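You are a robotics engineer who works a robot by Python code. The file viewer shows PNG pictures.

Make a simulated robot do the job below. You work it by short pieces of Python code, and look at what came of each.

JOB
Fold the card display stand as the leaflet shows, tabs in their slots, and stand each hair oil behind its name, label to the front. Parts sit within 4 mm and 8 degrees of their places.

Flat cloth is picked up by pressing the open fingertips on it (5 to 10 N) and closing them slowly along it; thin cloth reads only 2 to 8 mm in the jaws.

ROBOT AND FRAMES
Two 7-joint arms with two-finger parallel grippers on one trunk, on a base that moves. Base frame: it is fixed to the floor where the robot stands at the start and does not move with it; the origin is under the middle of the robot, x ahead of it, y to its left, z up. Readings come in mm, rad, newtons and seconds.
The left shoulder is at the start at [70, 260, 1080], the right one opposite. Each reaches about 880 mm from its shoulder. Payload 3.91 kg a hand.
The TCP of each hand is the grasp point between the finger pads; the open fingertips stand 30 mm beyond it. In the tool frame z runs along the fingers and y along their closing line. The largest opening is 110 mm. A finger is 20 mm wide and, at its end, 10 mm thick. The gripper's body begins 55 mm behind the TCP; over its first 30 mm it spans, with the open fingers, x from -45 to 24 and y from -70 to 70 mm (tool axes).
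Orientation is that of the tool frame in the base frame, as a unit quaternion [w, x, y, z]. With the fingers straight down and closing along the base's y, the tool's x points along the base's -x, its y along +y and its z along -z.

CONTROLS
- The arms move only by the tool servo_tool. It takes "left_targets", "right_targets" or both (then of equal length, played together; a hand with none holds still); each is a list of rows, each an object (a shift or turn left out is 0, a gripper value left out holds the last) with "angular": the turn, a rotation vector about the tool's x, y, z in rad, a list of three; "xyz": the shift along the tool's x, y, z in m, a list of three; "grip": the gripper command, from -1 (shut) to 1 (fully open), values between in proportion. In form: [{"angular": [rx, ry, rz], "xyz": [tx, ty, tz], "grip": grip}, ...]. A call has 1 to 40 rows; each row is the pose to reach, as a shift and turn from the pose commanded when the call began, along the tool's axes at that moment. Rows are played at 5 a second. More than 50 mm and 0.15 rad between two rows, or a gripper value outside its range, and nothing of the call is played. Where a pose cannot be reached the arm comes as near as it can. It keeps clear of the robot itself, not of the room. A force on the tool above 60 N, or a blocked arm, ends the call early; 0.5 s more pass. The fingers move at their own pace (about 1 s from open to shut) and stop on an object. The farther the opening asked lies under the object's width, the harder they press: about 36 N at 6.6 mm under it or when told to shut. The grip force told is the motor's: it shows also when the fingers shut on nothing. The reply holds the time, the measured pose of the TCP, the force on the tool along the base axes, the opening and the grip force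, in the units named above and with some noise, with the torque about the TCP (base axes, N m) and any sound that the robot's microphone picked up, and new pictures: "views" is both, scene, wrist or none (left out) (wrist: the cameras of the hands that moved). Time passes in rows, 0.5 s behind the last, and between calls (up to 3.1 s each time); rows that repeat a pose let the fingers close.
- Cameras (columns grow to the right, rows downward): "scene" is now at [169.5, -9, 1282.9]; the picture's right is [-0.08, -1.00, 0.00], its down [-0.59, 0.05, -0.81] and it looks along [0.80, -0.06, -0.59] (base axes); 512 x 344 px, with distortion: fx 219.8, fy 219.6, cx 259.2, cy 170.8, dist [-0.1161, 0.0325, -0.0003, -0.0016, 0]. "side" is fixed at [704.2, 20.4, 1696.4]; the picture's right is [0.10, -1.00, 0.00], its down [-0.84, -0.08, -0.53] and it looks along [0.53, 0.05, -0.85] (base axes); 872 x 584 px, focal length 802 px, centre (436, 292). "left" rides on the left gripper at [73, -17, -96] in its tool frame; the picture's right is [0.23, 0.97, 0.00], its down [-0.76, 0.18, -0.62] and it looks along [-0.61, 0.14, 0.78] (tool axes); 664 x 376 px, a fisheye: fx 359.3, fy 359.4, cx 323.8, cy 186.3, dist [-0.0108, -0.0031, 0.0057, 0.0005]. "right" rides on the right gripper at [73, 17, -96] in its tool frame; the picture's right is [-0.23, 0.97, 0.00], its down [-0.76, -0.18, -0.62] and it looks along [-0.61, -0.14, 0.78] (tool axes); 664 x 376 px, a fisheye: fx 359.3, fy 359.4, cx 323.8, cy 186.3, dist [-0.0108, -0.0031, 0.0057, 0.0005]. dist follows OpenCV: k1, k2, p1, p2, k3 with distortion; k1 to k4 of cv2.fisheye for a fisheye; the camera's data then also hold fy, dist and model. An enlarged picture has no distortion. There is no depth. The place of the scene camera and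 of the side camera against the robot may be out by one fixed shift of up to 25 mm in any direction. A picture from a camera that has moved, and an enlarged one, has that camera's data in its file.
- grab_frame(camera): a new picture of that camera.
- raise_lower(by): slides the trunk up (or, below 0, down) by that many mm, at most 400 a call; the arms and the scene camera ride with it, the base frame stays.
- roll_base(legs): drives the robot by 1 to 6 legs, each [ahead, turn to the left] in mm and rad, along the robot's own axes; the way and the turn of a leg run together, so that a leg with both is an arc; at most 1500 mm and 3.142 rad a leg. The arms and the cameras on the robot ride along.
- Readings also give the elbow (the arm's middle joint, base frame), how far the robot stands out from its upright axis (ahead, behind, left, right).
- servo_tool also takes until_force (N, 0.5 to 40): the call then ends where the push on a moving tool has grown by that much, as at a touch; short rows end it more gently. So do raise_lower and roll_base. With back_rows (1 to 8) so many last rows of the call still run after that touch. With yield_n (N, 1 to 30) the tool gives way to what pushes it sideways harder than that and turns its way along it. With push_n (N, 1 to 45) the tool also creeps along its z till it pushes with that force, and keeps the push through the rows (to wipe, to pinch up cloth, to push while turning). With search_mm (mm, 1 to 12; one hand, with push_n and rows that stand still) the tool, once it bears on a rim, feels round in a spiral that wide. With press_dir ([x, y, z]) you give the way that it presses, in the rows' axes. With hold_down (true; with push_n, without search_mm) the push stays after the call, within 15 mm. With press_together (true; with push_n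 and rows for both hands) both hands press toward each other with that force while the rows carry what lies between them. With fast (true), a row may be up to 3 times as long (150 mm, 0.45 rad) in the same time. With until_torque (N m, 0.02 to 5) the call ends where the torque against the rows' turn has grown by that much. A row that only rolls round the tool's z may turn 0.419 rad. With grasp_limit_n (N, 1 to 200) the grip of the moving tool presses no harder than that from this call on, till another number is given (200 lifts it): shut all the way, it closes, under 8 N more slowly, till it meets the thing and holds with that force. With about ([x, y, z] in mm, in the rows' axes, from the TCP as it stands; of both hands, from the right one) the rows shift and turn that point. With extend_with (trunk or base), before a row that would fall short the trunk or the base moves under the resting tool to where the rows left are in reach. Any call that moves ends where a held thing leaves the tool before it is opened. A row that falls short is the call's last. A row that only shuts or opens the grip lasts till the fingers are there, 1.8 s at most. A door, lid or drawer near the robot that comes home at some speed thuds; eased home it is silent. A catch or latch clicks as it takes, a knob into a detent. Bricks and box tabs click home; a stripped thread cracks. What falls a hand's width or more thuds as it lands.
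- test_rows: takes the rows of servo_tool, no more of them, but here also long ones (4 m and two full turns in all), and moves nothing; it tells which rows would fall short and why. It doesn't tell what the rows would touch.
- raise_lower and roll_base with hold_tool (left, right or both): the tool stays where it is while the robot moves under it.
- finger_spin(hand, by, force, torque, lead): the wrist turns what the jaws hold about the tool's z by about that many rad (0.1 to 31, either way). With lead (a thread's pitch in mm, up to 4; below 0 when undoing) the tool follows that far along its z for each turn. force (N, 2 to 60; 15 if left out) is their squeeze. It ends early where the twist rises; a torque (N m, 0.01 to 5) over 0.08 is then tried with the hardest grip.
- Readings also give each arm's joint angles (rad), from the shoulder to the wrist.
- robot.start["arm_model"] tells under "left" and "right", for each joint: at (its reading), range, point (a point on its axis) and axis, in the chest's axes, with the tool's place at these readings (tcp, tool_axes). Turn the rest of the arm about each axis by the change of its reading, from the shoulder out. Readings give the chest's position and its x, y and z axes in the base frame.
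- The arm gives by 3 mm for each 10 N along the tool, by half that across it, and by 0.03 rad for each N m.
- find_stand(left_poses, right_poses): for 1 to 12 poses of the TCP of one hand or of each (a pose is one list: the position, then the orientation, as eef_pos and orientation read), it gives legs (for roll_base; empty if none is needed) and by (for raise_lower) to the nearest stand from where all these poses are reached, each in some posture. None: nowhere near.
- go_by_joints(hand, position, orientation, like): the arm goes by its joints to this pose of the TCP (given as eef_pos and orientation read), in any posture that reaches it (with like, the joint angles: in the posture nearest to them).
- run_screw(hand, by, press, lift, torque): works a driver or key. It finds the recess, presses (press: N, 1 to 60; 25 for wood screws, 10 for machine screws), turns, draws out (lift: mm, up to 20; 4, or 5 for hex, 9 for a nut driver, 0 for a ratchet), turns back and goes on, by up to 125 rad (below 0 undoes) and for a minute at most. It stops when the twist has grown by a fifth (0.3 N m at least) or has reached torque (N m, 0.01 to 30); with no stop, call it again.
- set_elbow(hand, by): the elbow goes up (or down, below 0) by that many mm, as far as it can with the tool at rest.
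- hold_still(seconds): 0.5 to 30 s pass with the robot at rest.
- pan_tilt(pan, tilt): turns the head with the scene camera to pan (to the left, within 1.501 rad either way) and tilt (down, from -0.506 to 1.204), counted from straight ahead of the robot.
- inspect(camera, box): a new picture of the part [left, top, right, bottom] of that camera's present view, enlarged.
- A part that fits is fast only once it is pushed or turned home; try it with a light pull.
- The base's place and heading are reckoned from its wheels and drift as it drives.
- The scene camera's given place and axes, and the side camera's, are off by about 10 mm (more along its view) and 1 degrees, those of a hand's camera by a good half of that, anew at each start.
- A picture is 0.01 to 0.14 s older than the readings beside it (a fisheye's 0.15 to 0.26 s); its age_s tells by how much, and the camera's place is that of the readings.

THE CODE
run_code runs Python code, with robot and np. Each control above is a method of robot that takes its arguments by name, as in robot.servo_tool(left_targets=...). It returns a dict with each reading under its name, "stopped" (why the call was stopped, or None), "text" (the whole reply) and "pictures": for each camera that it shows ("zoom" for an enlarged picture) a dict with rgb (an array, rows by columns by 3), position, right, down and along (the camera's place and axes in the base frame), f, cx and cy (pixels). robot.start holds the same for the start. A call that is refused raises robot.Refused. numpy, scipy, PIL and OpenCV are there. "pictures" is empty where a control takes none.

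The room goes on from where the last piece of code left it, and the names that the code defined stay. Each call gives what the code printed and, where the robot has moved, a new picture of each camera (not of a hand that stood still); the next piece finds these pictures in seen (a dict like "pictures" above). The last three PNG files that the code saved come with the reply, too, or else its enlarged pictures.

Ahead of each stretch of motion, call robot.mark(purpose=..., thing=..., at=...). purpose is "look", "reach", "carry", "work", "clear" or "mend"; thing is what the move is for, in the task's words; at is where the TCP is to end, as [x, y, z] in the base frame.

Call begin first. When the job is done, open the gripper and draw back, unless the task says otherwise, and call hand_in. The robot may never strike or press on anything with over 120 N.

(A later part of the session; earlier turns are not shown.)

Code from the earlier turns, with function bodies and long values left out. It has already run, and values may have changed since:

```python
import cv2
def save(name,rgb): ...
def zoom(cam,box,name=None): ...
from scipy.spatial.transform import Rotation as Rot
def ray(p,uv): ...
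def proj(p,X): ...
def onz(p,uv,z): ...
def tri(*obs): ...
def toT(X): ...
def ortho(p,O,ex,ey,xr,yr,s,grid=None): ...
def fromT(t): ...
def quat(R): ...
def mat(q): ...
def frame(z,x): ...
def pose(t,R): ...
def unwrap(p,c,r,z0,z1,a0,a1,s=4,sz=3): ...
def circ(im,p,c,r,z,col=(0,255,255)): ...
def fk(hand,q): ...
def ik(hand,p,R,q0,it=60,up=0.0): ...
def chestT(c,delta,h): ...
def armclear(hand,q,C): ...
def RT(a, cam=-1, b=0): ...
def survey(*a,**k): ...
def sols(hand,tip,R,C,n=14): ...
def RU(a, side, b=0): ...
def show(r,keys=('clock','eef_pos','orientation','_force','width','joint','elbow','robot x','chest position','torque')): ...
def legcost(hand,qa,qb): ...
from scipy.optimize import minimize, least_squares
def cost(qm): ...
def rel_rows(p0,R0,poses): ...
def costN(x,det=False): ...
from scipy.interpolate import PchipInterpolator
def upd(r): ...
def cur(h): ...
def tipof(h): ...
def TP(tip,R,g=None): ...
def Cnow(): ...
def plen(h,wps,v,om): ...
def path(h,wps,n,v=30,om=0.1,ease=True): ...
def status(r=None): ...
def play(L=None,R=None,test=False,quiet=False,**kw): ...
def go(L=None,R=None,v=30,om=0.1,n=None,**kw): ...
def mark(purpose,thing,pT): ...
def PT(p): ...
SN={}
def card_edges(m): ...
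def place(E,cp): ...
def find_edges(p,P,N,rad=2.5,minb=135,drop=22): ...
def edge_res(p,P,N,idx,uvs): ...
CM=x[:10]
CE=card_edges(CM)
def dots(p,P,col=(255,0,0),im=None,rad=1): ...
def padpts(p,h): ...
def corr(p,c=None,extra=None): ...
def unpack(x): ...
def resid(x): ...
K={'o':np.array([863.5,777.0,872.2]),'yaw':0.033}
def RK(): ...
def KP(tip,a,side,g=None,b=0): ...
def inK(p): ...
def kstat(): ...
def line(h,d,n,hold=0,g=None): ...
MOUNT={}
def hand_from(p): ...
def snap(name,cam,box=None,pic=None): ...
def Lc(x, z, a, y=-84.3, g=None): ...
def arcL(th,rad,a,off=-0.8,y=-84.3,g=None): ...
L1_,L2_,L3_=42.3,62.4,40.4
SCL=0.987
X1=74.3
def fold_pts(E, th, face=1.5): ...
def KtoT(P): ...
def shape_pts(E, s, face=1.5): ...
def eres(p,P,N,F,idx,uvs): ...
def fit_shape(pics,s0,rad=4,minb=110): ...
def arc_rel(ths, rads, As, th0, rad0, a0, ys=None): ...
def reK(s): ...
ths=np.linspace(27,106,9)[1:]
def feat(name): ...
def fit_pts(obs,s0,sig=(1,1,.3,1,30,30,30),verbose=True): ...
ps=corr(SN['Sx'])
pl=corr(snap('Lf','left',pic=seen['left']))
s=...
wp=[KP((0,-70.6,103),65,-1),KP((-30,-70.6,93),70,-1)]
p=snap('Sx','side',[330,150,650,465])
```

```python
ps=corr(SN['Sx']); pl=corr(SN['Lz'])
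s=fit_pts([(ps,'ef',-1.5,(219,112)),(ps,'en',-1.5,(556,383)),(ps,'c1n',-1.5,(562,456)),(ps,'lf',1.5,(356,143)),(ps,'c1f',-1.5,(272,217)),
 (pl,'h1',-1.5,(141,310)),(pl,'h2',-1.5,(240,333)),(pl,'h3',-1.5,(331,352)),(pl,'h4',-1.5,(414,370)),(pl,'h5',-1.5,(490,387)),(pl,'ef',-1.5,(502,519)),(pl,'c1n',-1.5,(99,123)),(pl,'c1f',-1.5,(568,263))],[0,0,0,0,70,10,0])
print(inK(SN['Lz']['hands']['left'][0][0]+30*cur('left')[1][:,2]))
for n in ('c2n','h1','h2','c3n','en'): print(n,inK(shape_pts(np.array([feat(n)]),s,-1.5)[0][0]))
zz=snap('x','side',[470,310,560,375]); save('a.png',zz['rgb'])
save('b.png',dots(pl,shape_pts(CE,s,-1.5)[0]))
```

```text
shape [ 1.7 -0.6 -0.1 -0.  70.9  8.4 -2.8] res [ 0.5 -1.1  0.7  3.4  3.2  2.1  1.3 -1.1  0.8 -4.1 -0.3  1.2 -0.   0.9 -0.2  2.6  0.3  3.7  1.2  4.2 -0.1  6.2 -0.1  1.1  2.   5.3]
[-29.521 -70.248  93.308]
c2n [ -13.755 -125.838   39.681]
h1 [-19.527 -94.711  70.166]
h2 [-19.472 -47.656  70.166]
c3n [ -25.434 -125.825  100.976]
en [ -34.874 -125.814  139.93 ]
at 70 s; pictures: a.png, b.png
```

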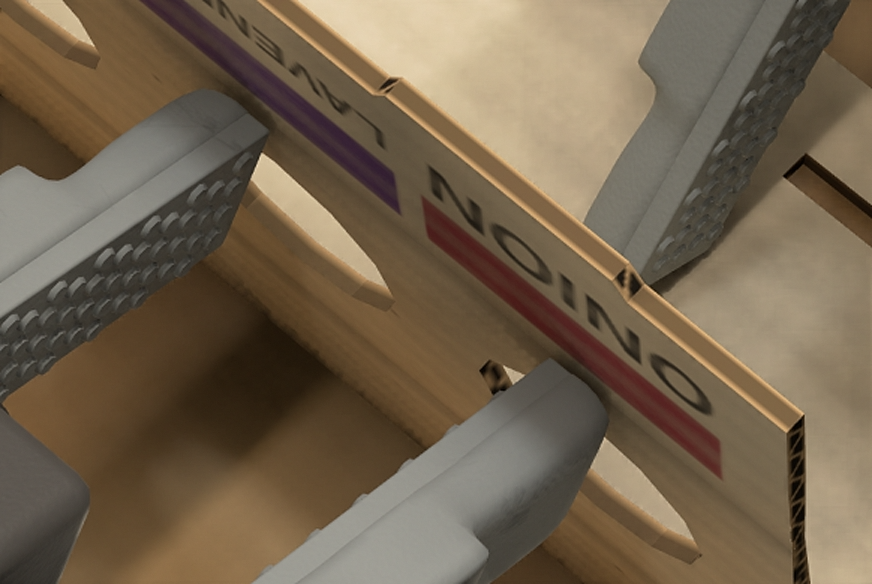

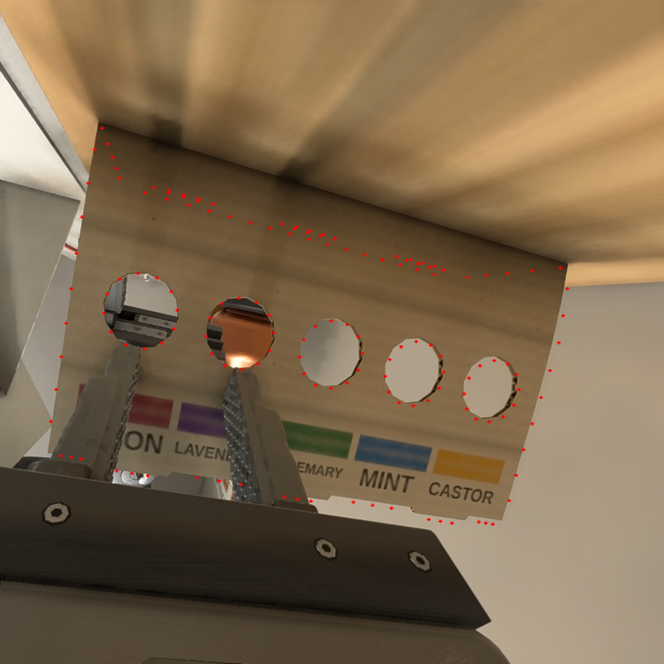

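```python
reK([1.5,-0.4,-0.1])
wp=[KP((-33,-70.6,83),73,-1,36),KP((-30,-70.6,72),75,-1,36)]
mark('reach','card display stand',wp[-1][0])
r=go(L=wp,v=7); kstat()
p=snap('Sx','side',[330,150,650,465]); snap('Lz','left',[150,0,640,260]); 
s0=[0,0,0,0,70.9,8.4,-2.8]
save('a.png',dots(corr(SN['Lz']),shape_pts(CE,s0,-1.5)[0])); save('b.png',dots(corr(p),shape_pts(CE,s0,-1.5)[0]))
save('c.png',snap('x','left',[200,60,440,220])['rgb'])
```

```text
stopped: None t 71.5
  >> left joints allow a turn about the tool's z of: [4.712, -3.142]
  left tip [845.2 705.3 943.1] a 74.9 b 3.2 g 35.9 0.1 F [ 0.   0.4 -0.4] T [-0.01  0.    0.  ] clr 172 q [ 1.11  0.47 -1.58  1.08 -0.31  0.8   0.87]
  right tip [913.  692.4 879.3] a -27.7 b -0.8 g 44.0 0.3 F [ 1.4 -1.9 16.3] T [-0.16 -0.   -0.07] clr 77 q [ 1.5   0.19 -2.1   1.21 -0.58  0.33  1.17]
 K left [-31.59 -72.01  69.52] a 75.0 y axis [-0.     1.    -0.003]
 K right [ 35.28 -88.83   5.73] a -27.7 y axis [-0.021 -1.    -0.005]
at 72 s; pictures: scene, left, side, a.png, b.png, c.png
```

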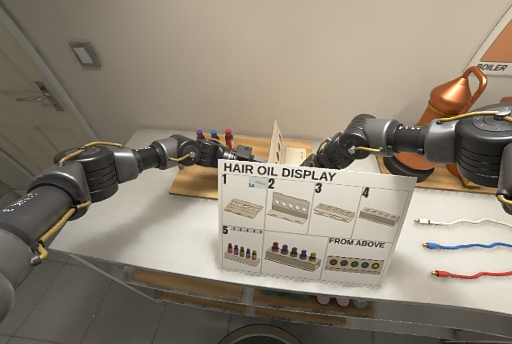

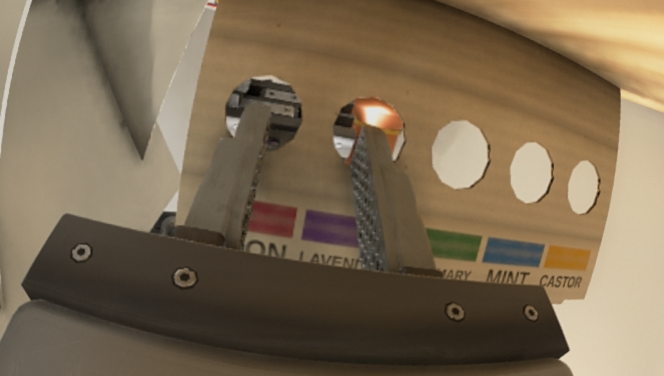

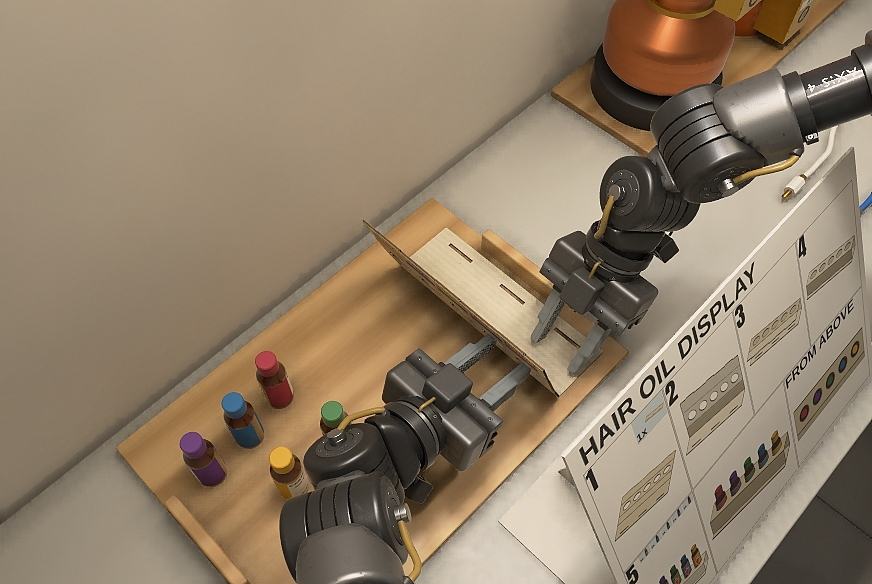

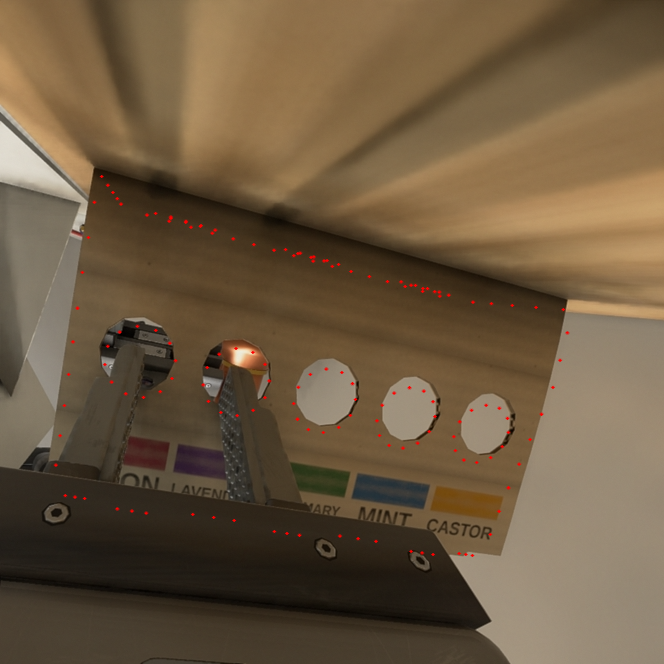

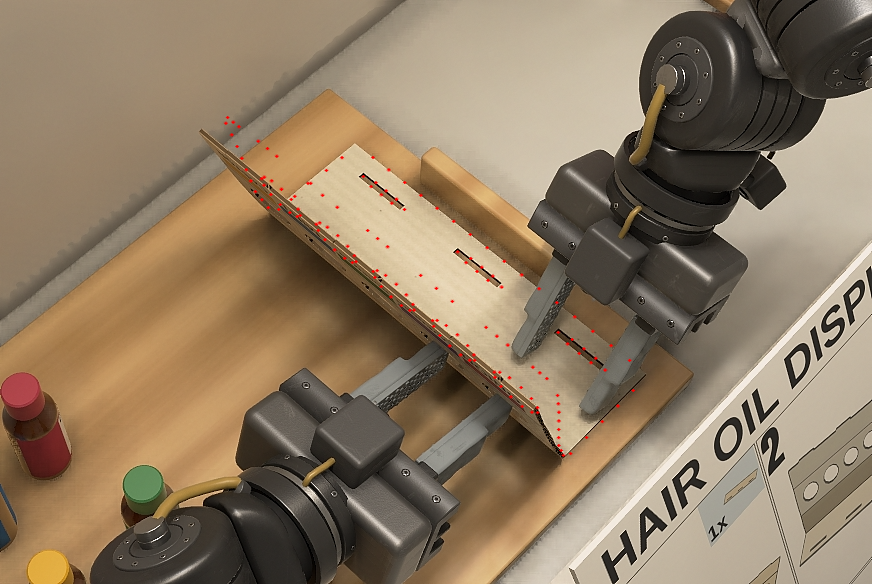

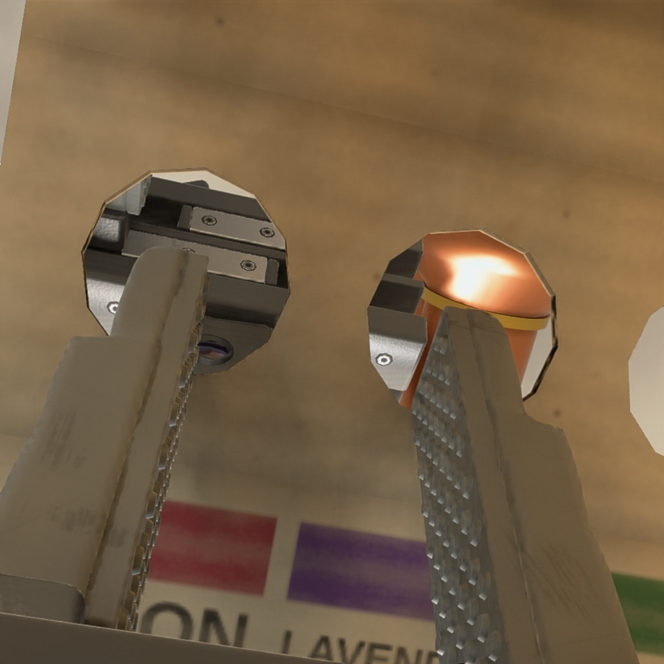

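```python
ps=corr(SN['Sx']); pl=corr(SN['Lz'])
s=fit_pts([(ps,'ef',-1.5,(199,132)),(ps,'en',-1.5,(536,410)),(ps,'c1n',-1.5,(562,456)),(ps,'lf',1.5,(356,143)),
 (pl,'h1',-1.5,(137,354)),(pl,'h2',-1.5,(236,375)),(pl,'h3',-1.5,(328,392)),(pl,'h4',-1.5,(411,408)),(pl,'h5',-1.5,(488,424)),(pl,'ef',-1.5,(500,555)),(pl,'c1n',-1.5,(94,168)),(pl,'c1f',-1.5,(567,299))],[0,0,0,0,65,7,0])
def ktip(p):
    (t,R),g=p['hands'][p['cam']]; return inK(t+30*R[:,2])
print(ktip(SN['Lz']))
for n in ('c2n','h1','h2','c3n','en'): print(n,inK(shape_pts(np.array([feat(n)]),s,-1.5)[0][0]))
```

```text
shape [ 1.5 -1.9 -0.2 -0.  66.   6.2 -2. ] res [ 6.  -1.7  3.9 -0.1  6.3  3.   5.1 -1.  -1.2  5.1  0.1  5.2 -0.3  7.6  0.7  9.3  1.   9.6  3.4 13.   0.7  6.5 -1.3 11.6]
[-28.719 -73.272  70.395]
c2n [ -17.484 -127.024   38.179]
h1 [-26.876 -95.874  67.727]
h2 [-26.731 -48.82   67.727]
c3n [ -36.561 -126.966   97.59 ]
en [ -50.128 -126.924  135.329]
at 72 s; pictures: none, as the robot has not moved
```

```python
def shift(p,d):
    q=dict(p); q['position']=p['position']+d[:3]
    if len(d)>3:
        A=cv2.Rodrigues(np.array(d[3:6],float)/1000.)[0]@np.stack([p['right'],p['down'],p['along']],1); q['right'],q['down'],q['along']=A.T
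    return q
def fit_pts(obs,s0,sig=(1,1,.3,1,30,30,30),verbose=True):
    s0=np.array(s0,float); pics=[]
    for o_ in obs:
        if o_[0]['cam']!='side' and not any(o_[0] is q for q in pics): pics.append(o_[0])
    def f(v):
        out=[]
        for p,name,face,uv in obs:
            for i,q in enumerate(pics):
                if p is q: p=shift(p,v[7+6*i:13+6*i]); break
            out+=list(proj(p,shape_pts(np.array([feat(name)]),v,face)[0])[0]-uv)
        return np.r_[out,(v[:7]-s0)/np.array(sig),v[7:]/2]
    o=least_squares(f,np.r_[s0,np.zeros(6*len(pics))],loss='soft_l1')
    print('shape',np.round(o.x[:7],1),'res',np.round(o.fun[:2*len(obs)],1))
    for i,q in enumerate(pics):
        if q['cam'] in MOUNT: print(q['cam'],'offset',np.round(o.x[7+6*i:13+6*i],1),'tip in K',np.round(ktip(q)+RK().T@o.x[7+6*i:10+6*i],1))
    return o.x[:7]
s=fit_pts([(ps,'ef',-1.5,(199,132)),(ps,'en',-1.5,(536,410)),(ps,'c1n',-1.5,(562,456)),(ps,'lf',1.5,(356,143)),
 (pl,'h1',-1.5,(137,354)),(pl,'h2',-1.5,(236,375)),(pl,'h3',-1.5,(328,392)),(pl,'h4',-1.5,(411,408)),(pl,'h5',-1.5,(488,424)),(pl,'ef',-1.5,(500,555)),(pl,'c1n',-1.5,(94,168)),(pl,'c1f',-1.5,(567,299))],[-1.5,0.4,0,0,65,7,0])
for n in ('c2n','h1','h2','c3n','en'): print(n,inK(shape_pts(np.array([feat(n)]),s,-1.5)[0][0]))
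```

```text
shape [ -1.8   0.1  -0.1  -0.1  63.2  15.6 -12.8] res [ 1.9 -1.6 -0.5 -0.5  0.4  4.3 -0.6  0.1 -0.  -1.5  0.3 -2.2 -0.7 -0.6 -0.1  0.6 -0.1  0.3  2.5  1.2  0.1  0.3 -0.4  2.3]
left offset [-4.7  1.6  2.2  8.9 -1.9  3.1] tip in K [-33.3 -71.4  72.6]
c2n [ -22.651 -125.128   37.404]
h1 [-28.704 -93.997  67.831]
h2 [-28.624 -46.943  67.831]
c3n [ -34.93  -125.107   98.582]
en [ -51.273 -125.079  134.896]
at 72 s; pictures: none, as the robot has not moved
```

```python
reK([-1.3,0.2,0])
p,R=cur('left')
rows=[(p+RK()@np.array(d),R,None) for d in [(1,0.6,-2),(4,1,-3.2),(8,1,-4.2),(12,1,-5.2),(16,1,-6.1),(18,1,-6.5)]]
mark('reach','card display stand',rows[-1][0])
r=play(L=rows); kstat()
save('a.png',snap('x','left',[200,60,440,220])['rgb']); save('b.png',snap('x','side',[460,305,570,400])['rgb'])
```

```text
stopped: None t 73.2
  >> left joints allow a turn about the tool's z of: [4.712, -3.316]
  left tip [865.5 707.7 939. ] a 74.9 b 3.4 g 35.9 0.5 F [-0.6 -0.8 -0.4] T [ 0.01 -0.01  0.03] clr 160 q [ 1.1   0.43 -1.58  1.04 -0.31  0.78  0.87]
  right tip [912.9 692.5 879.3] a -27.7 b -0.8 g 44.0 0.0 F [ 1.8 -1.  16.9] T [-0.12  0.04 -0.01] clr 77 q [ 1.5   0.19 -2.1   1.21 -0.58  0.33  1.17]
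 K left [ -9.89 -71.01  65.38] a 74.9 y axis [-0.003  1.    -0.003]
 K right [ 36.52 -88.95   5.73] a -27.7 y axis [-0.021 -1.    -0.005]
at 73 s; pictures: scene, left, side, a.png, b.png
```

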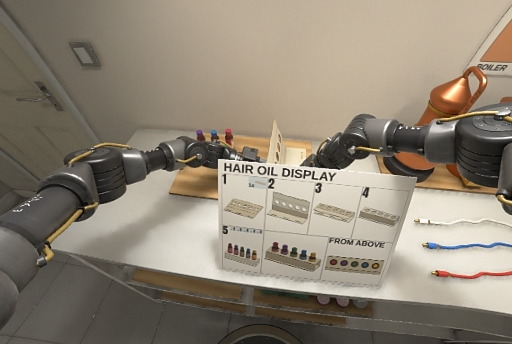

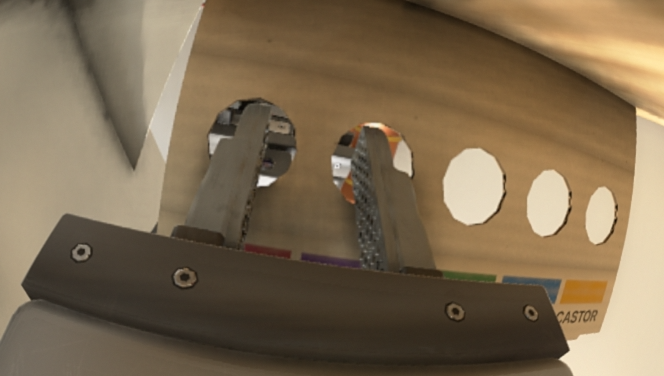

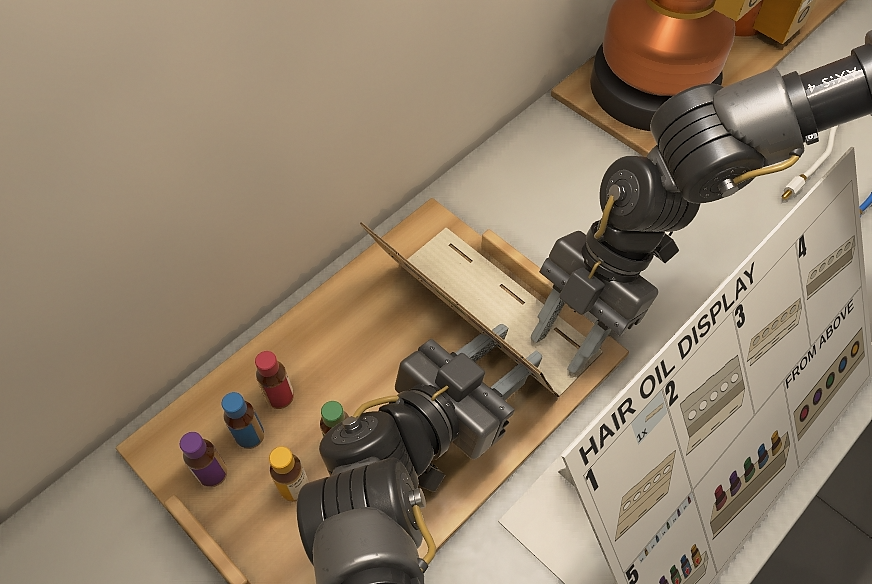

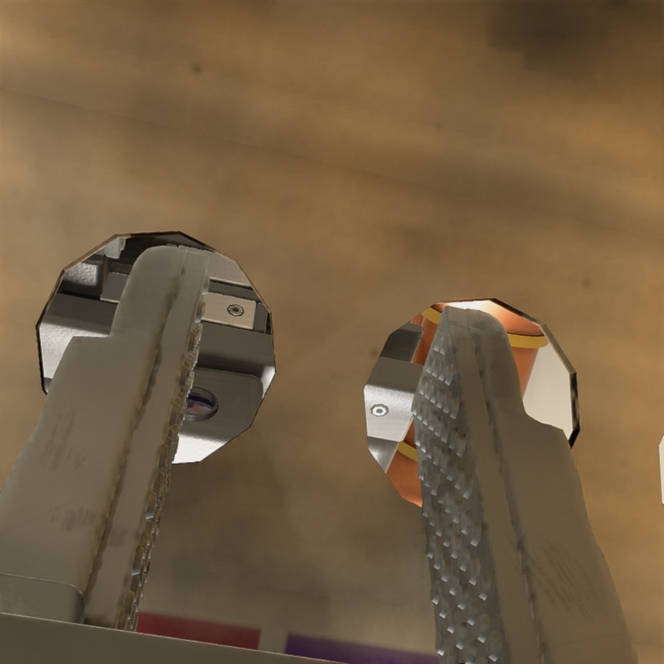

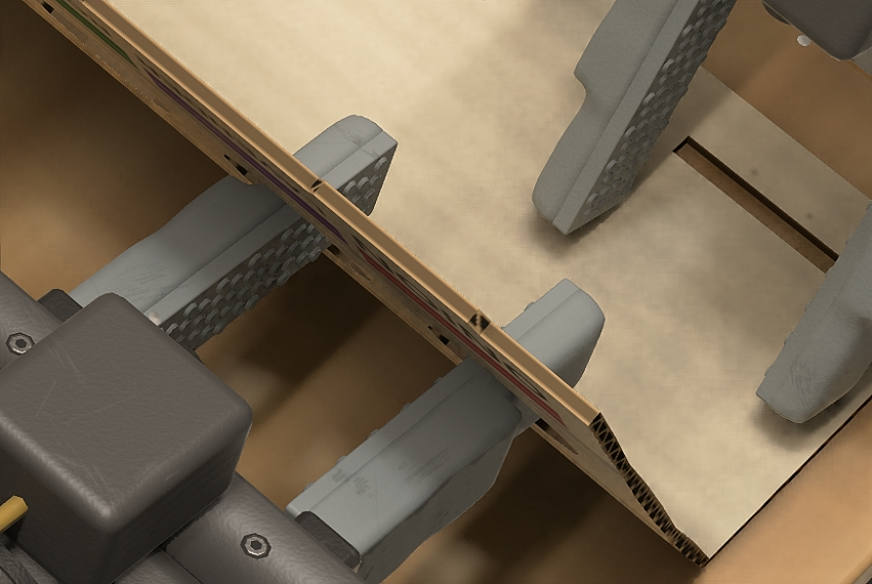

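```python
p,R=cur('left')
rows=[(p-R[:,2]*2.5,R,None),(p-R[:,2]*5,R,32),(p-R[:,2]*5,R,0),(p-R[:,2]*5,R,0)]
mark('reach','card display stand',rows[-1][0])
r=play(L=rows,grasp_limit_n=12); kstat()
snap('Sx','side',[330,150,650,465]); snap('Lz','left',[150,0,640,260]); 
s0=[0,0,0,0,64,8,-2]
save('a.png',dots(corr(SN['Lz']),shape_pts(CE,s0,-1.5)[0])); save('b.png',dots(corr(SN['Sx']),shape_pts(CE,s0,-1.5)[0])); print(ktip(SN['Lz']))
```

```text
stopped: None t 75.4
  >> left joints allow a turn about the tool's z of: [4.712, -3.316]
  left tip [860.5 708.4 938.5] a 75.2 b 3.5 g 24.6 10.2 F [0.6 0.5 0.6] T [-0.05 -0.04  0.02] clr 162 q [ 1.1   0.44 -1.57  1.05 -0.31  0.79  0.86]
  right tip [912.8 692.4 879.2] a -27.6 b -0.9 g 44.0 0.2 F [ 1.3 -2.1 16.2] T [-0.14  0.05  0.03] clr 77 q [ 1.5   0.19 -2.1   1.21 -0.58  0.33  1.17]
 K left [-14.85 -69.97  64.94] a 75.2 y axis [-0.004  1.     0.003]
 K right [ 36.39 -89.     5.62] a -27.6 y axis [-0.019 -1.    -0.003]
[-14.748 -69.769  64.945]
at 75 s; pictures: scene, left, side, a.png, b.png
```

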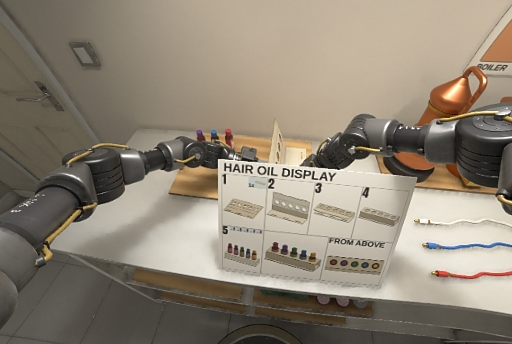

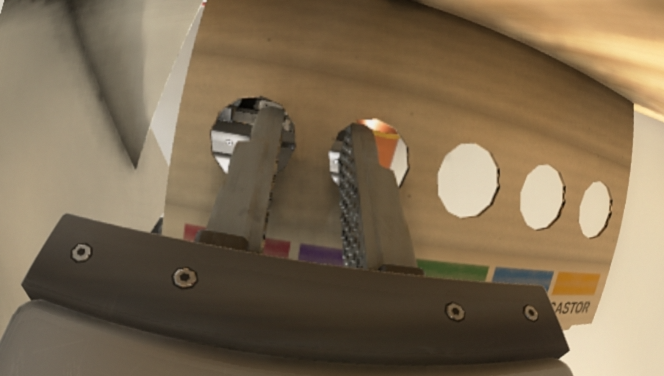

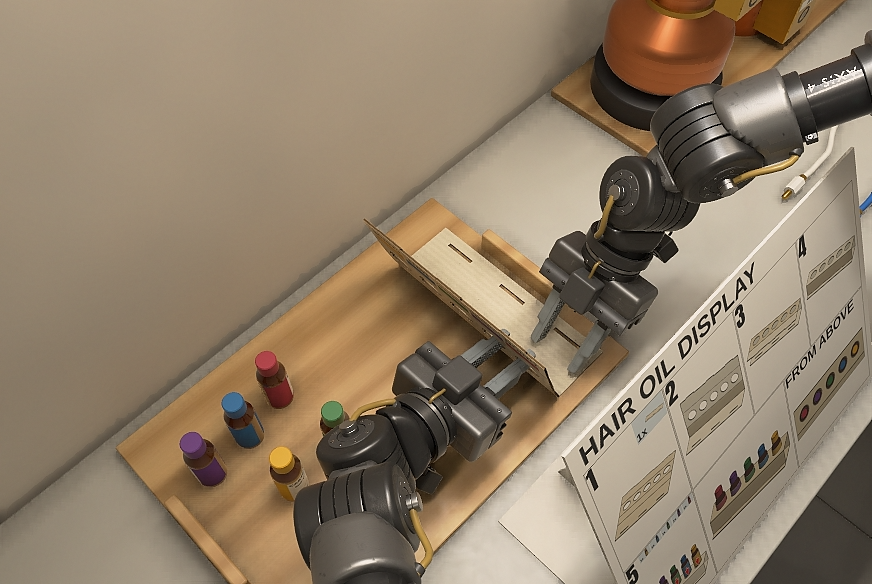

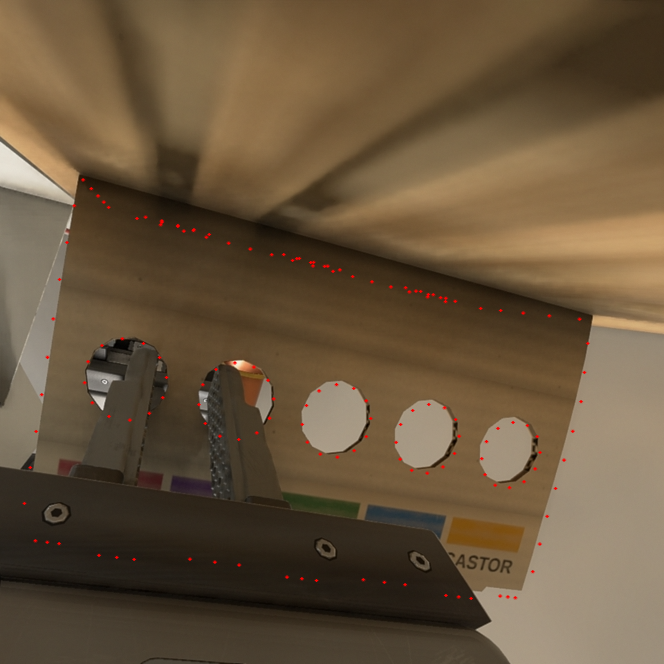

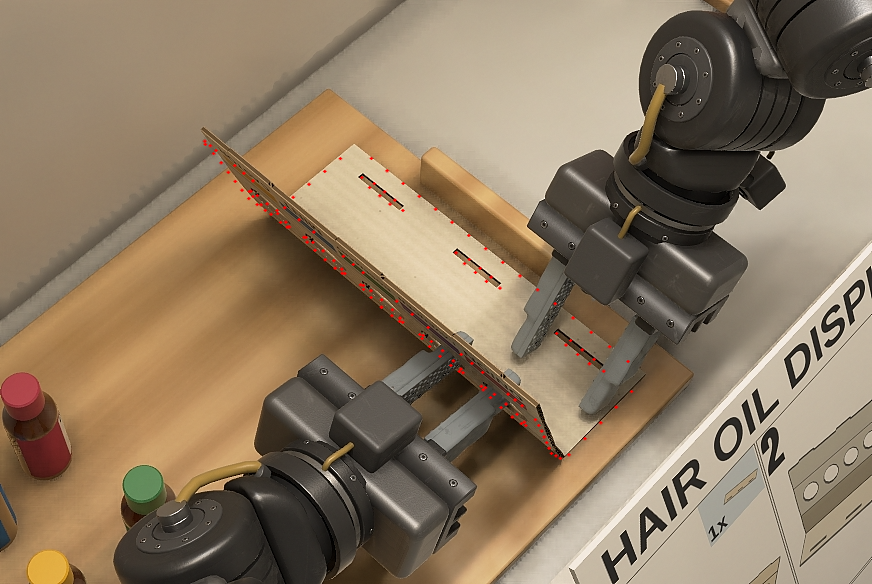

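```python
DL=18.2
def Lweb(t1,t2,a,dx=0,dz=0,y=-70.2,dl=None):
    dl=DL if dl is None else dl
    ps=np.radians(t1+t2); o=np.radians(t1+t2+a-180); t=np.radians(t1); ar=np.radians(a)
    P=L1_*np.array([-np.cos(t),np.sin(t)])+(L2_/2+9.7/np.cos(o))*np.array([-np.cos(ps),np.sin(ps)])
    tp=P+dl*np.array([np.sin(ar),-np.cos(ar)])-9.7*np.array([np.cos(ar),np.sin(ar)])
    return KP((tp[0]+dx,y,tp[1]+dz),a,-1)
w0=Lweb(66,7,75); print(inK(w0[0]+30*w0[1][:,2]))
CMD={'left':w0[:2]}
def playc(L=None,R=None,**kw):
    # rows counted from the tracked commanded pose
    for h,rows in (('left',L),('right',R)):
        if rows is not None: kw[h+'_targets']=rel_rows(*CMD[h],rows)
    r=upd(robot.servo_tool(**kw))
    for h,rows in (('left',L),('right',R)):
        if r['stopped']: CMD[h]=cur(h)
        elif rows is not None: CMD[h]=rows[-1][:2]
    status(r); kstat(); return r
pR,RRc=cur('right'); CMD['right']=(pR+RK()@np.array([-1,0,-8.]),RRc)
mark('clear','card display stand',KP((105,-85,110),-27,1)[0])
Rrows=[KP((x,y,z),-27,1) for x,y,z in [(36,-89,6),(38,-89,16),(45,-88,32),(56,-87,52),(70,-86,72),(84,-85,90),(96,-85,103),(103,-85,109),(105,-85,110),(105,-85,110),(105,-85,110),(105,-85,110)]]
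Lrows=[Lweb(66,7,75),Lweb(66,7,75)]+[Lweb(66+24*f,7+10*f,75-34*f,-35*min(1,1.25*f),1.0*np.sin(np.pi*f)) for f in (0.04,0.12,0.23,0.35,0.48,0.61,0.74,0.86,0.95,1)]
mark('work','card display stand',Lrows[-1][0])
r=playc(Lrows,Rrows)
snap('Sx','side',[330,170,650,485]); save('b.png',dots(corr(SN['Sx']),shape_pts(CE,[-35,0,0,0,90,17,-2],-1.5)[0]))
```

```text
[-14.602 -70.2    65.338]
stopped: None t 79.1
  >> left joints allow a turn about the tool's z of: [4.538, -2.443]
  >> right joints allow a turn about the tool's z of: [2.094, -4.363]
  left tip [855.2 707.4 937.9] a 41.1 b 2.3 g 24.4 10.9 F [-0.7  0.1  0.5] T [ 0.12 -0.11 -0.02] clr 118 q [ 1.43  0.37 -1.81  1.25 -0.65  0.38  1.03]
  right tip [979.  702.1 985. ] a -26.6 b -1.6 g 44.1 0.0 F [ 1.1 -0.2  0.5] T [-0.04  0.02 -0.03] clr 139 q [ 1.73  0.35 -2.11  1.4  -0.68  0.44  1.18]
 K left [-20.28 -70.66  64.31] a 41.1 y axis [-0.002  1.     0.   ]
 K right [103.08 -83.25 111.4 ] a -26.7 y axis [-0.    -1.     0.002]
at 79 s; pictures: scene, right, left, side, b.png
```

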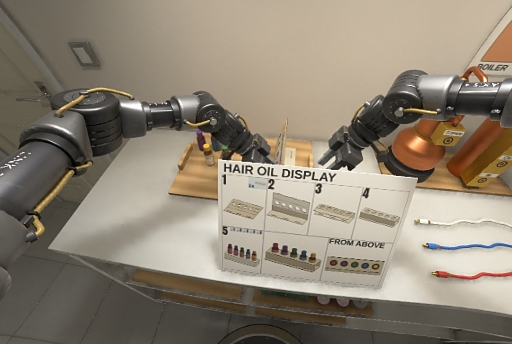

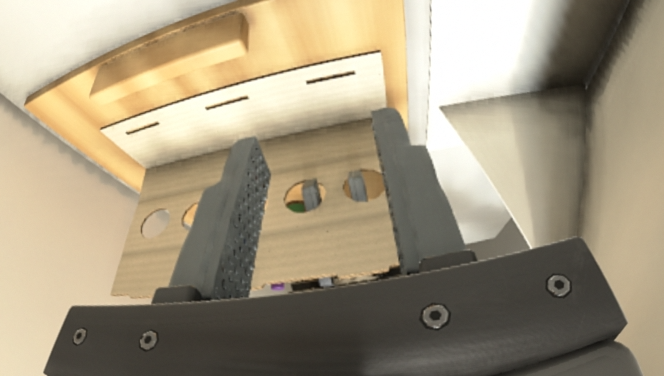

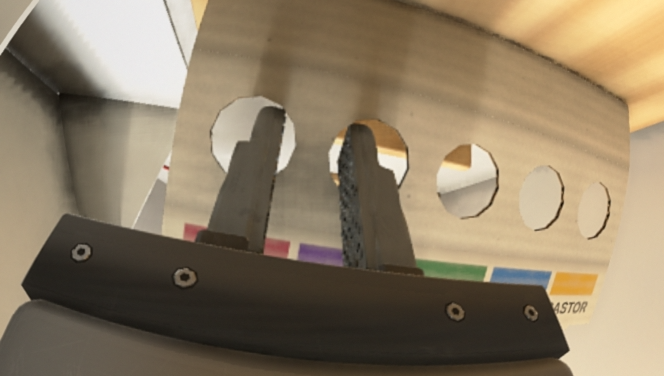

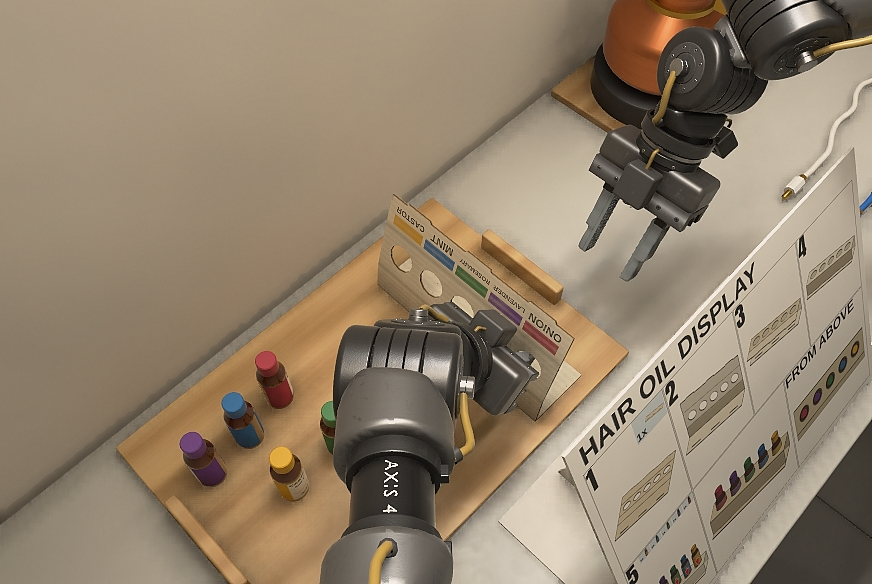

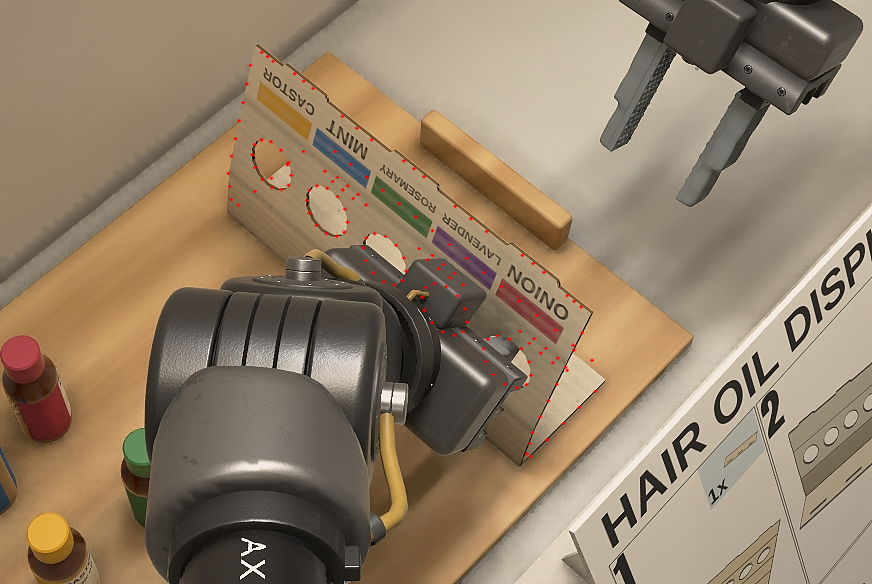

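```python
Lrows=[Lweb(90+28*f,17+18*f,41-29*f,-35-4*min(1,2*f),-3*min(1,2*f)) for f in (0.05,0.15,0.28,0.42,0.56,0.7,0.83,0.94,1,1)]
mark('work','card display stand',Lrows[-1][0])
r=playc(Lrows)
def look(s0,lbox=[150,0,640,260],rbox=[60,30,430,300],sbox=[340,190,650,450]):
    snap('Sx','side',sbox); snap('Rz','right',rbox); snap('Lz','left',lbox)
    save('b.png',dots(corr(SN['Sx']),shape_pts(CE,s0,-1.5)[0]))
    save('a.png',np.hstack([dots(corr(SN['Lz']),shape_pts(CE,s0,-1.5)[0]),dots(corr(SN['Rz']),shape_pts(CE,s0,1.5)[0])]))
look([-39,0,0,0,118,35,0])
```

```text
stopped: None t 81.5
  >> left joints allow a turn about the tool's z of: [4.538, -2.269]
  left tip [887.1 709.4 908.3] a 12.0 b 0.6 g 21.9 9.5 F [ 0.4 -0.7  1. ] T [ 0.06 -0.05 -0.06] clr 109 q [ 1.54 -0.04 -2.01  0.96 -0.99  0.32  1.12]
  right tip [979.  702.  985.1] a -26.5 b -1.7 g 44.1 0.0 F [ 0.5 -0.4 -0.8] T [0.03 0.03 0.02] clr 139 q [ 1.73  0.35 -2.11  1.4  -0.68  0.44  1.18]
 K left [ 11.71 -70.51  34.66] a 12.0 y axis [ 0.001  1.    -0.001]
 K right [103.01 -83.27 111.46] a -26.5 y axis [-0.    -1.     0.003]
at 81 s; pictures: scene, left, side, b.png, a.png
```

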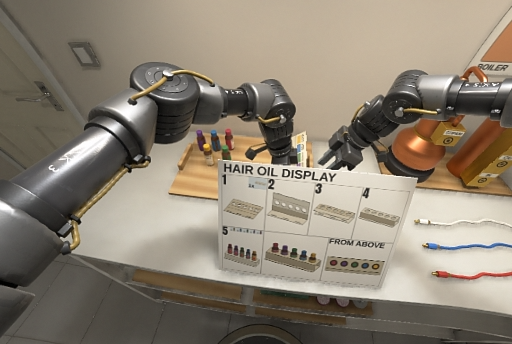

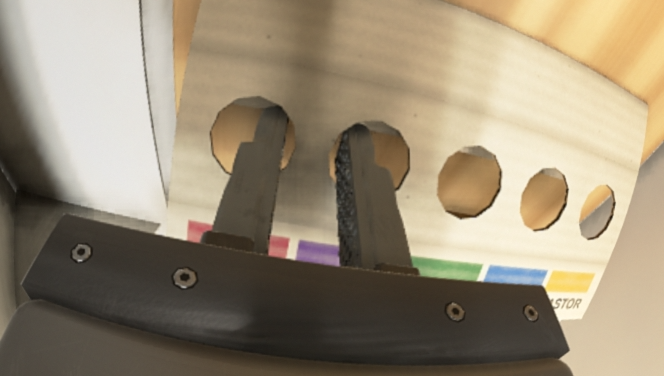

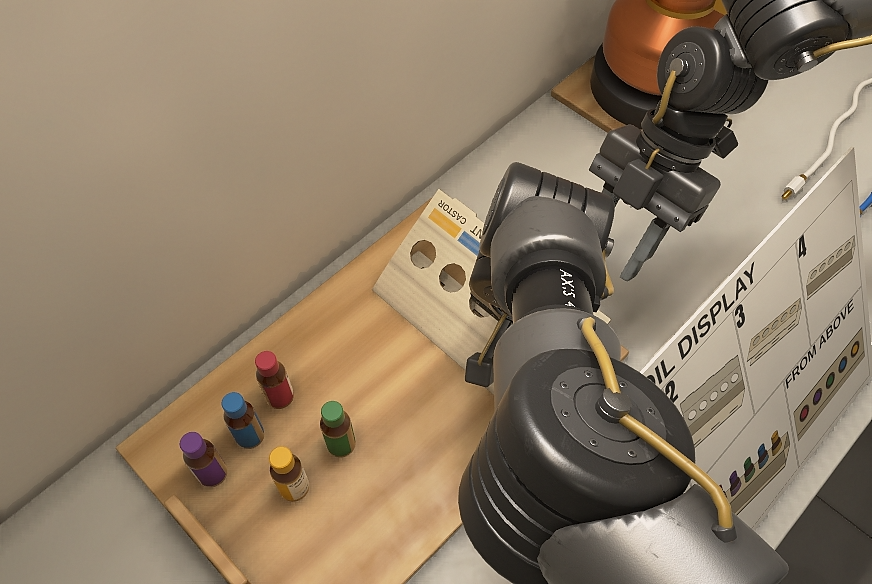

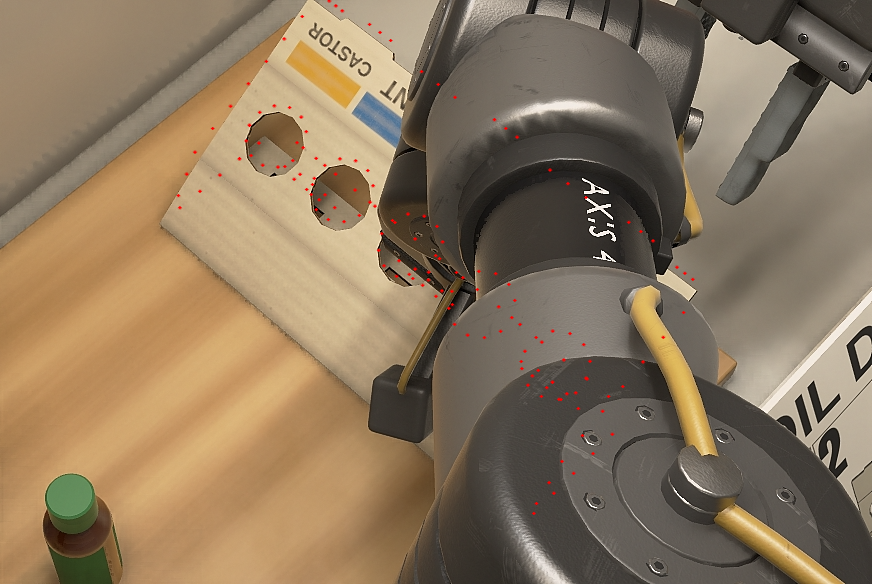

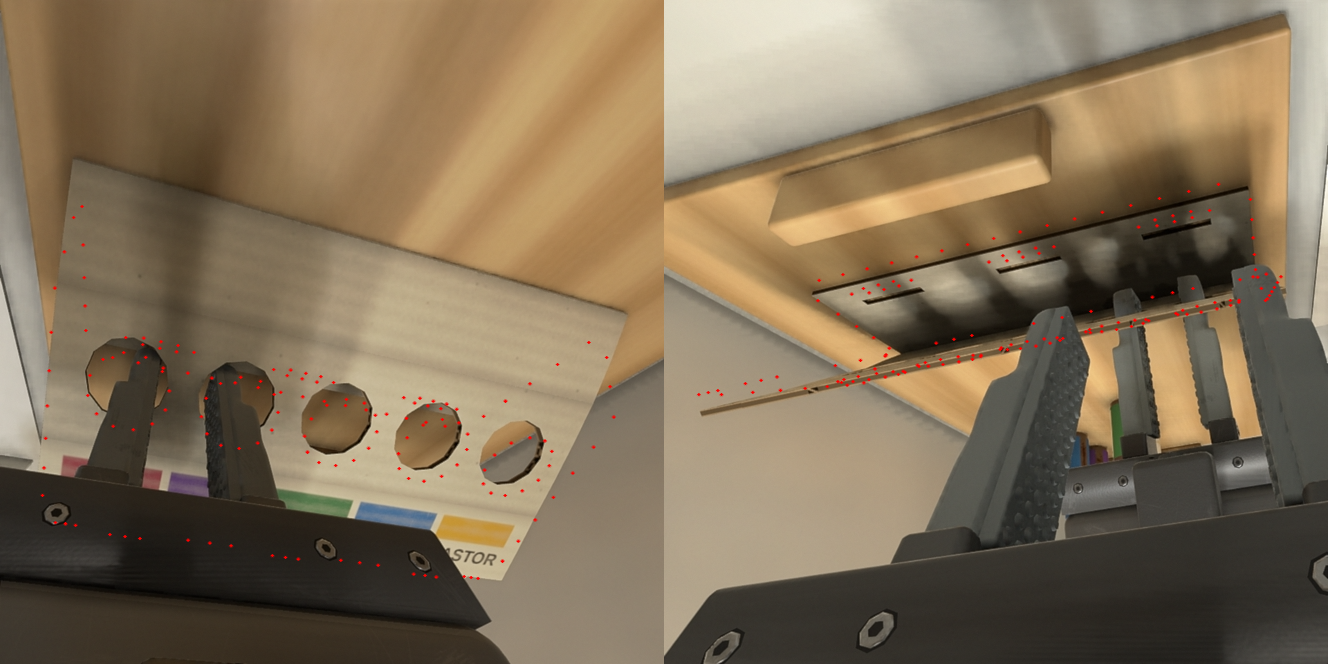

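```python
def shape_pts(E,s,face=1.5):
    # s = dx,dy,dyaw,base tilt about its lip,th1,th2,th3[,roll,dz]
    s=np.r_[s,np.zeros(9-len(s))]
    P,N,F,seg=fold_pts(E,s[4:7],face)
    Rt=Rot.from_euler('yx',[s[3],s[7]],degrees=True).as_matrix(); piv=np.array([78.3,0,-1.5]) if s[3]>=0 else np.array([0,0,-1.5])
    Rz=Rot.from_euler('z',s[2],degrees=True).as_matrix()
    P=((P-piv)@Rt.T+piv)@Rz.T+[s[0],s[1],s[8]]; M=RK()@Rz@Rt
    return KtoT(P),N@M.T,F@M.T,seg
def fit_pts(obs,s0,sig=(10,10,3,5,30,30,30,0.3,0.3)):
    s0=np.r_[s0,np.zeros(9-len(s0))]; pics=[]
    for o_ in obs:
        if o_[0]['cam']!='side' and not any(o_[0] is q for q in pics): pics.append(o_[0])
    def f(v):
        out=[]
        for p,name,face,uv in obs:
            for i,q in enumerate(pics):
                if p is q: p=shift(p,v[9+6*i:15+6*i]); break
            out+=list(proj(p,shape_pts(np.array([feat(name)]),v[:9],face)[0])[0]-uv)
        return np.r_[out,(v[:9]-s0)/np.array(sig),v[9:]/1.5]
    o=least_squares(f,np.r_[s0,np.zeros(6*len(pics))],loss='soft_l1')
    print('shape',np.round(o.x[:9],1),'res',np.round(o.fun[:2*len(obs)],1))
    for i,q in enumerate(pics):
        if q['cam'] in MOUNT: print(q['cam'],'offset',np.round(o.x[9+6*i:15+6*i],1),'tip in K',np.round(ktip(q)+RK().T@o.x[9+6*i:12+6*i],1))
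    for n in ('c1n','c2n','h1','h2','c3n','en'): print(' ',n,np.round(inK(shape_pts(np.array([feat(n)]),o.x[:9],0)[0][0]),1),end='')
    print(); return o.x[:9]
def pics3(): return corr(SN['Sx']),corr(SN['Lz']),corr(SN['Rz'])
ps,pl,pr=pics3()
s=fit_pts([(ps,'c1f',-1.5,(161,223)),(ps,'h5',-1.5,(275,144)),(ps,'h4',-1.5,(340,198)),(ps,'en',-1.5,(697,292)),
(pl,'c1n',-1.5,(74,159)),(pl,'c1f',-1.5,(628,312)),(pl,'h1',-1.5,(126,375)),(pl,'h2',-1.5,(236,399)),(pl,'h3',-1.5,(337,419)),(pl,'h4',-1.5,(428,437)),(pl,'h5',-1.5,(512,453)),(pl,'ef',-1.5,(503,580)),
(pr,'lf',1.5,(148,294)),(pr,'ln',1.5,(585,189)),(pr,'ef',0,(37,413)),(pr,'c1f',1.5,(236,353))],[-45,0,0,0,125,25,0])
```

```text
shape [-48.3  -1.1   0.3   0.  133.4  16.6 -10.   -0.   -0.1] res [-1.1 -0.2 -0.2  0.3  0.7 -0.3  0.2  0.3 -1.  -0.3 -0.1  2.4  0.9  2.6  0.6  0.  -0.4 -0.5  0.2 -0.7  0.4 -0.3 -0.5 -0.1 -1.5  0.4  0.  -0.1  0.2  0.4  2.4
 -1.2]
left offset [ 1.5  1.2  1.  -0.4  0.  -0.3] tip in K [ 11.7 -70.8  35. ]
right offset [-0.  -0.6  0.6  0.2 -0.3  0.5] tip in K [103.4 -83.4 112. ]
  c1n [ -47.6 -126.3   -0. ]  c2n [ -18.6 -126.2   30.7]  h1 [  8.1 -94.9  46.2]  h2 [  7.8 -47.8  46.2]  c3n [  35.4 -125.9   61.9]  en [  66.2 -125.7   87.7]
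at 81 s; pictures: none, as the robot has not moved
```

```python
reK([-48.3,-1.0,0]); DL=15.0
w0=Lweb(133.4,16.6,12,y=-69.2); print(inK(w0[0]),inK(CMD['left'][0]))
keys=np.array([[133.4,16.6,12,0],[116,20,26,0],[100,26,36,-1.5],[85,42,35,-4],[74,66,24,-5],[70,90,12,-5]])
def keyrows(keys,n,fn,hold=1):
    pp=PchipInterpolator(np.linspace(0,1,len(keys)),keys); k=np.ones(n); k[0]=k[-1]=0.5
    rows=[fn(*pp(min(1,t))) for t in np.cumsum(k)/k.sum()]; return rows+[rows[-1]]*hold
Lrows=keyrows(keys,18,lambda t1,t2,a,dz:Lweb(t1,t2,a,0,dz,y=-69.2))
mark('work','card display stand',Lrows[-1][0])
r=playc(Lrows)
look([0,0,0,0,70,90,-10])
```

```text
[ 52.31  -69.2    64.089] [ 53.964 -69.2    62.598]
stopped: None t 85.3
  >> left joints allow a turn about the tool's z of: [4.538, -2.269]
  left tip [843.8 706.9 906.9] a 12.1 b 0.4 g 21.8 9.4 F [1.2 0.1 1.1] T [-0.03 -0.03  0.  ] clr 111 q [ 1.55  0.06 -2.01  1.06 -0.98  0.3   1.11]
  right tip [979.5 702.1 984.9] a -26.6 b -1.6 g 44.1 0.1 F [-1.1 -0.3 -0.5] T [-0.    0.04  0.  ] clr 139 q [ 1.73  0.35 -2.11  1.4  -0.68  0.44  1.18]
 K left [ 16.69 -69.5   33.27] a 12.1 y axis [ 0.002  1.    -0.005]
 K right [151.88 -82.25 111.3 ] a -26.7 y axis [-0.    -1.     0.002]
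at 85 s; pictures: scene, left, side, b.png, a.png
```

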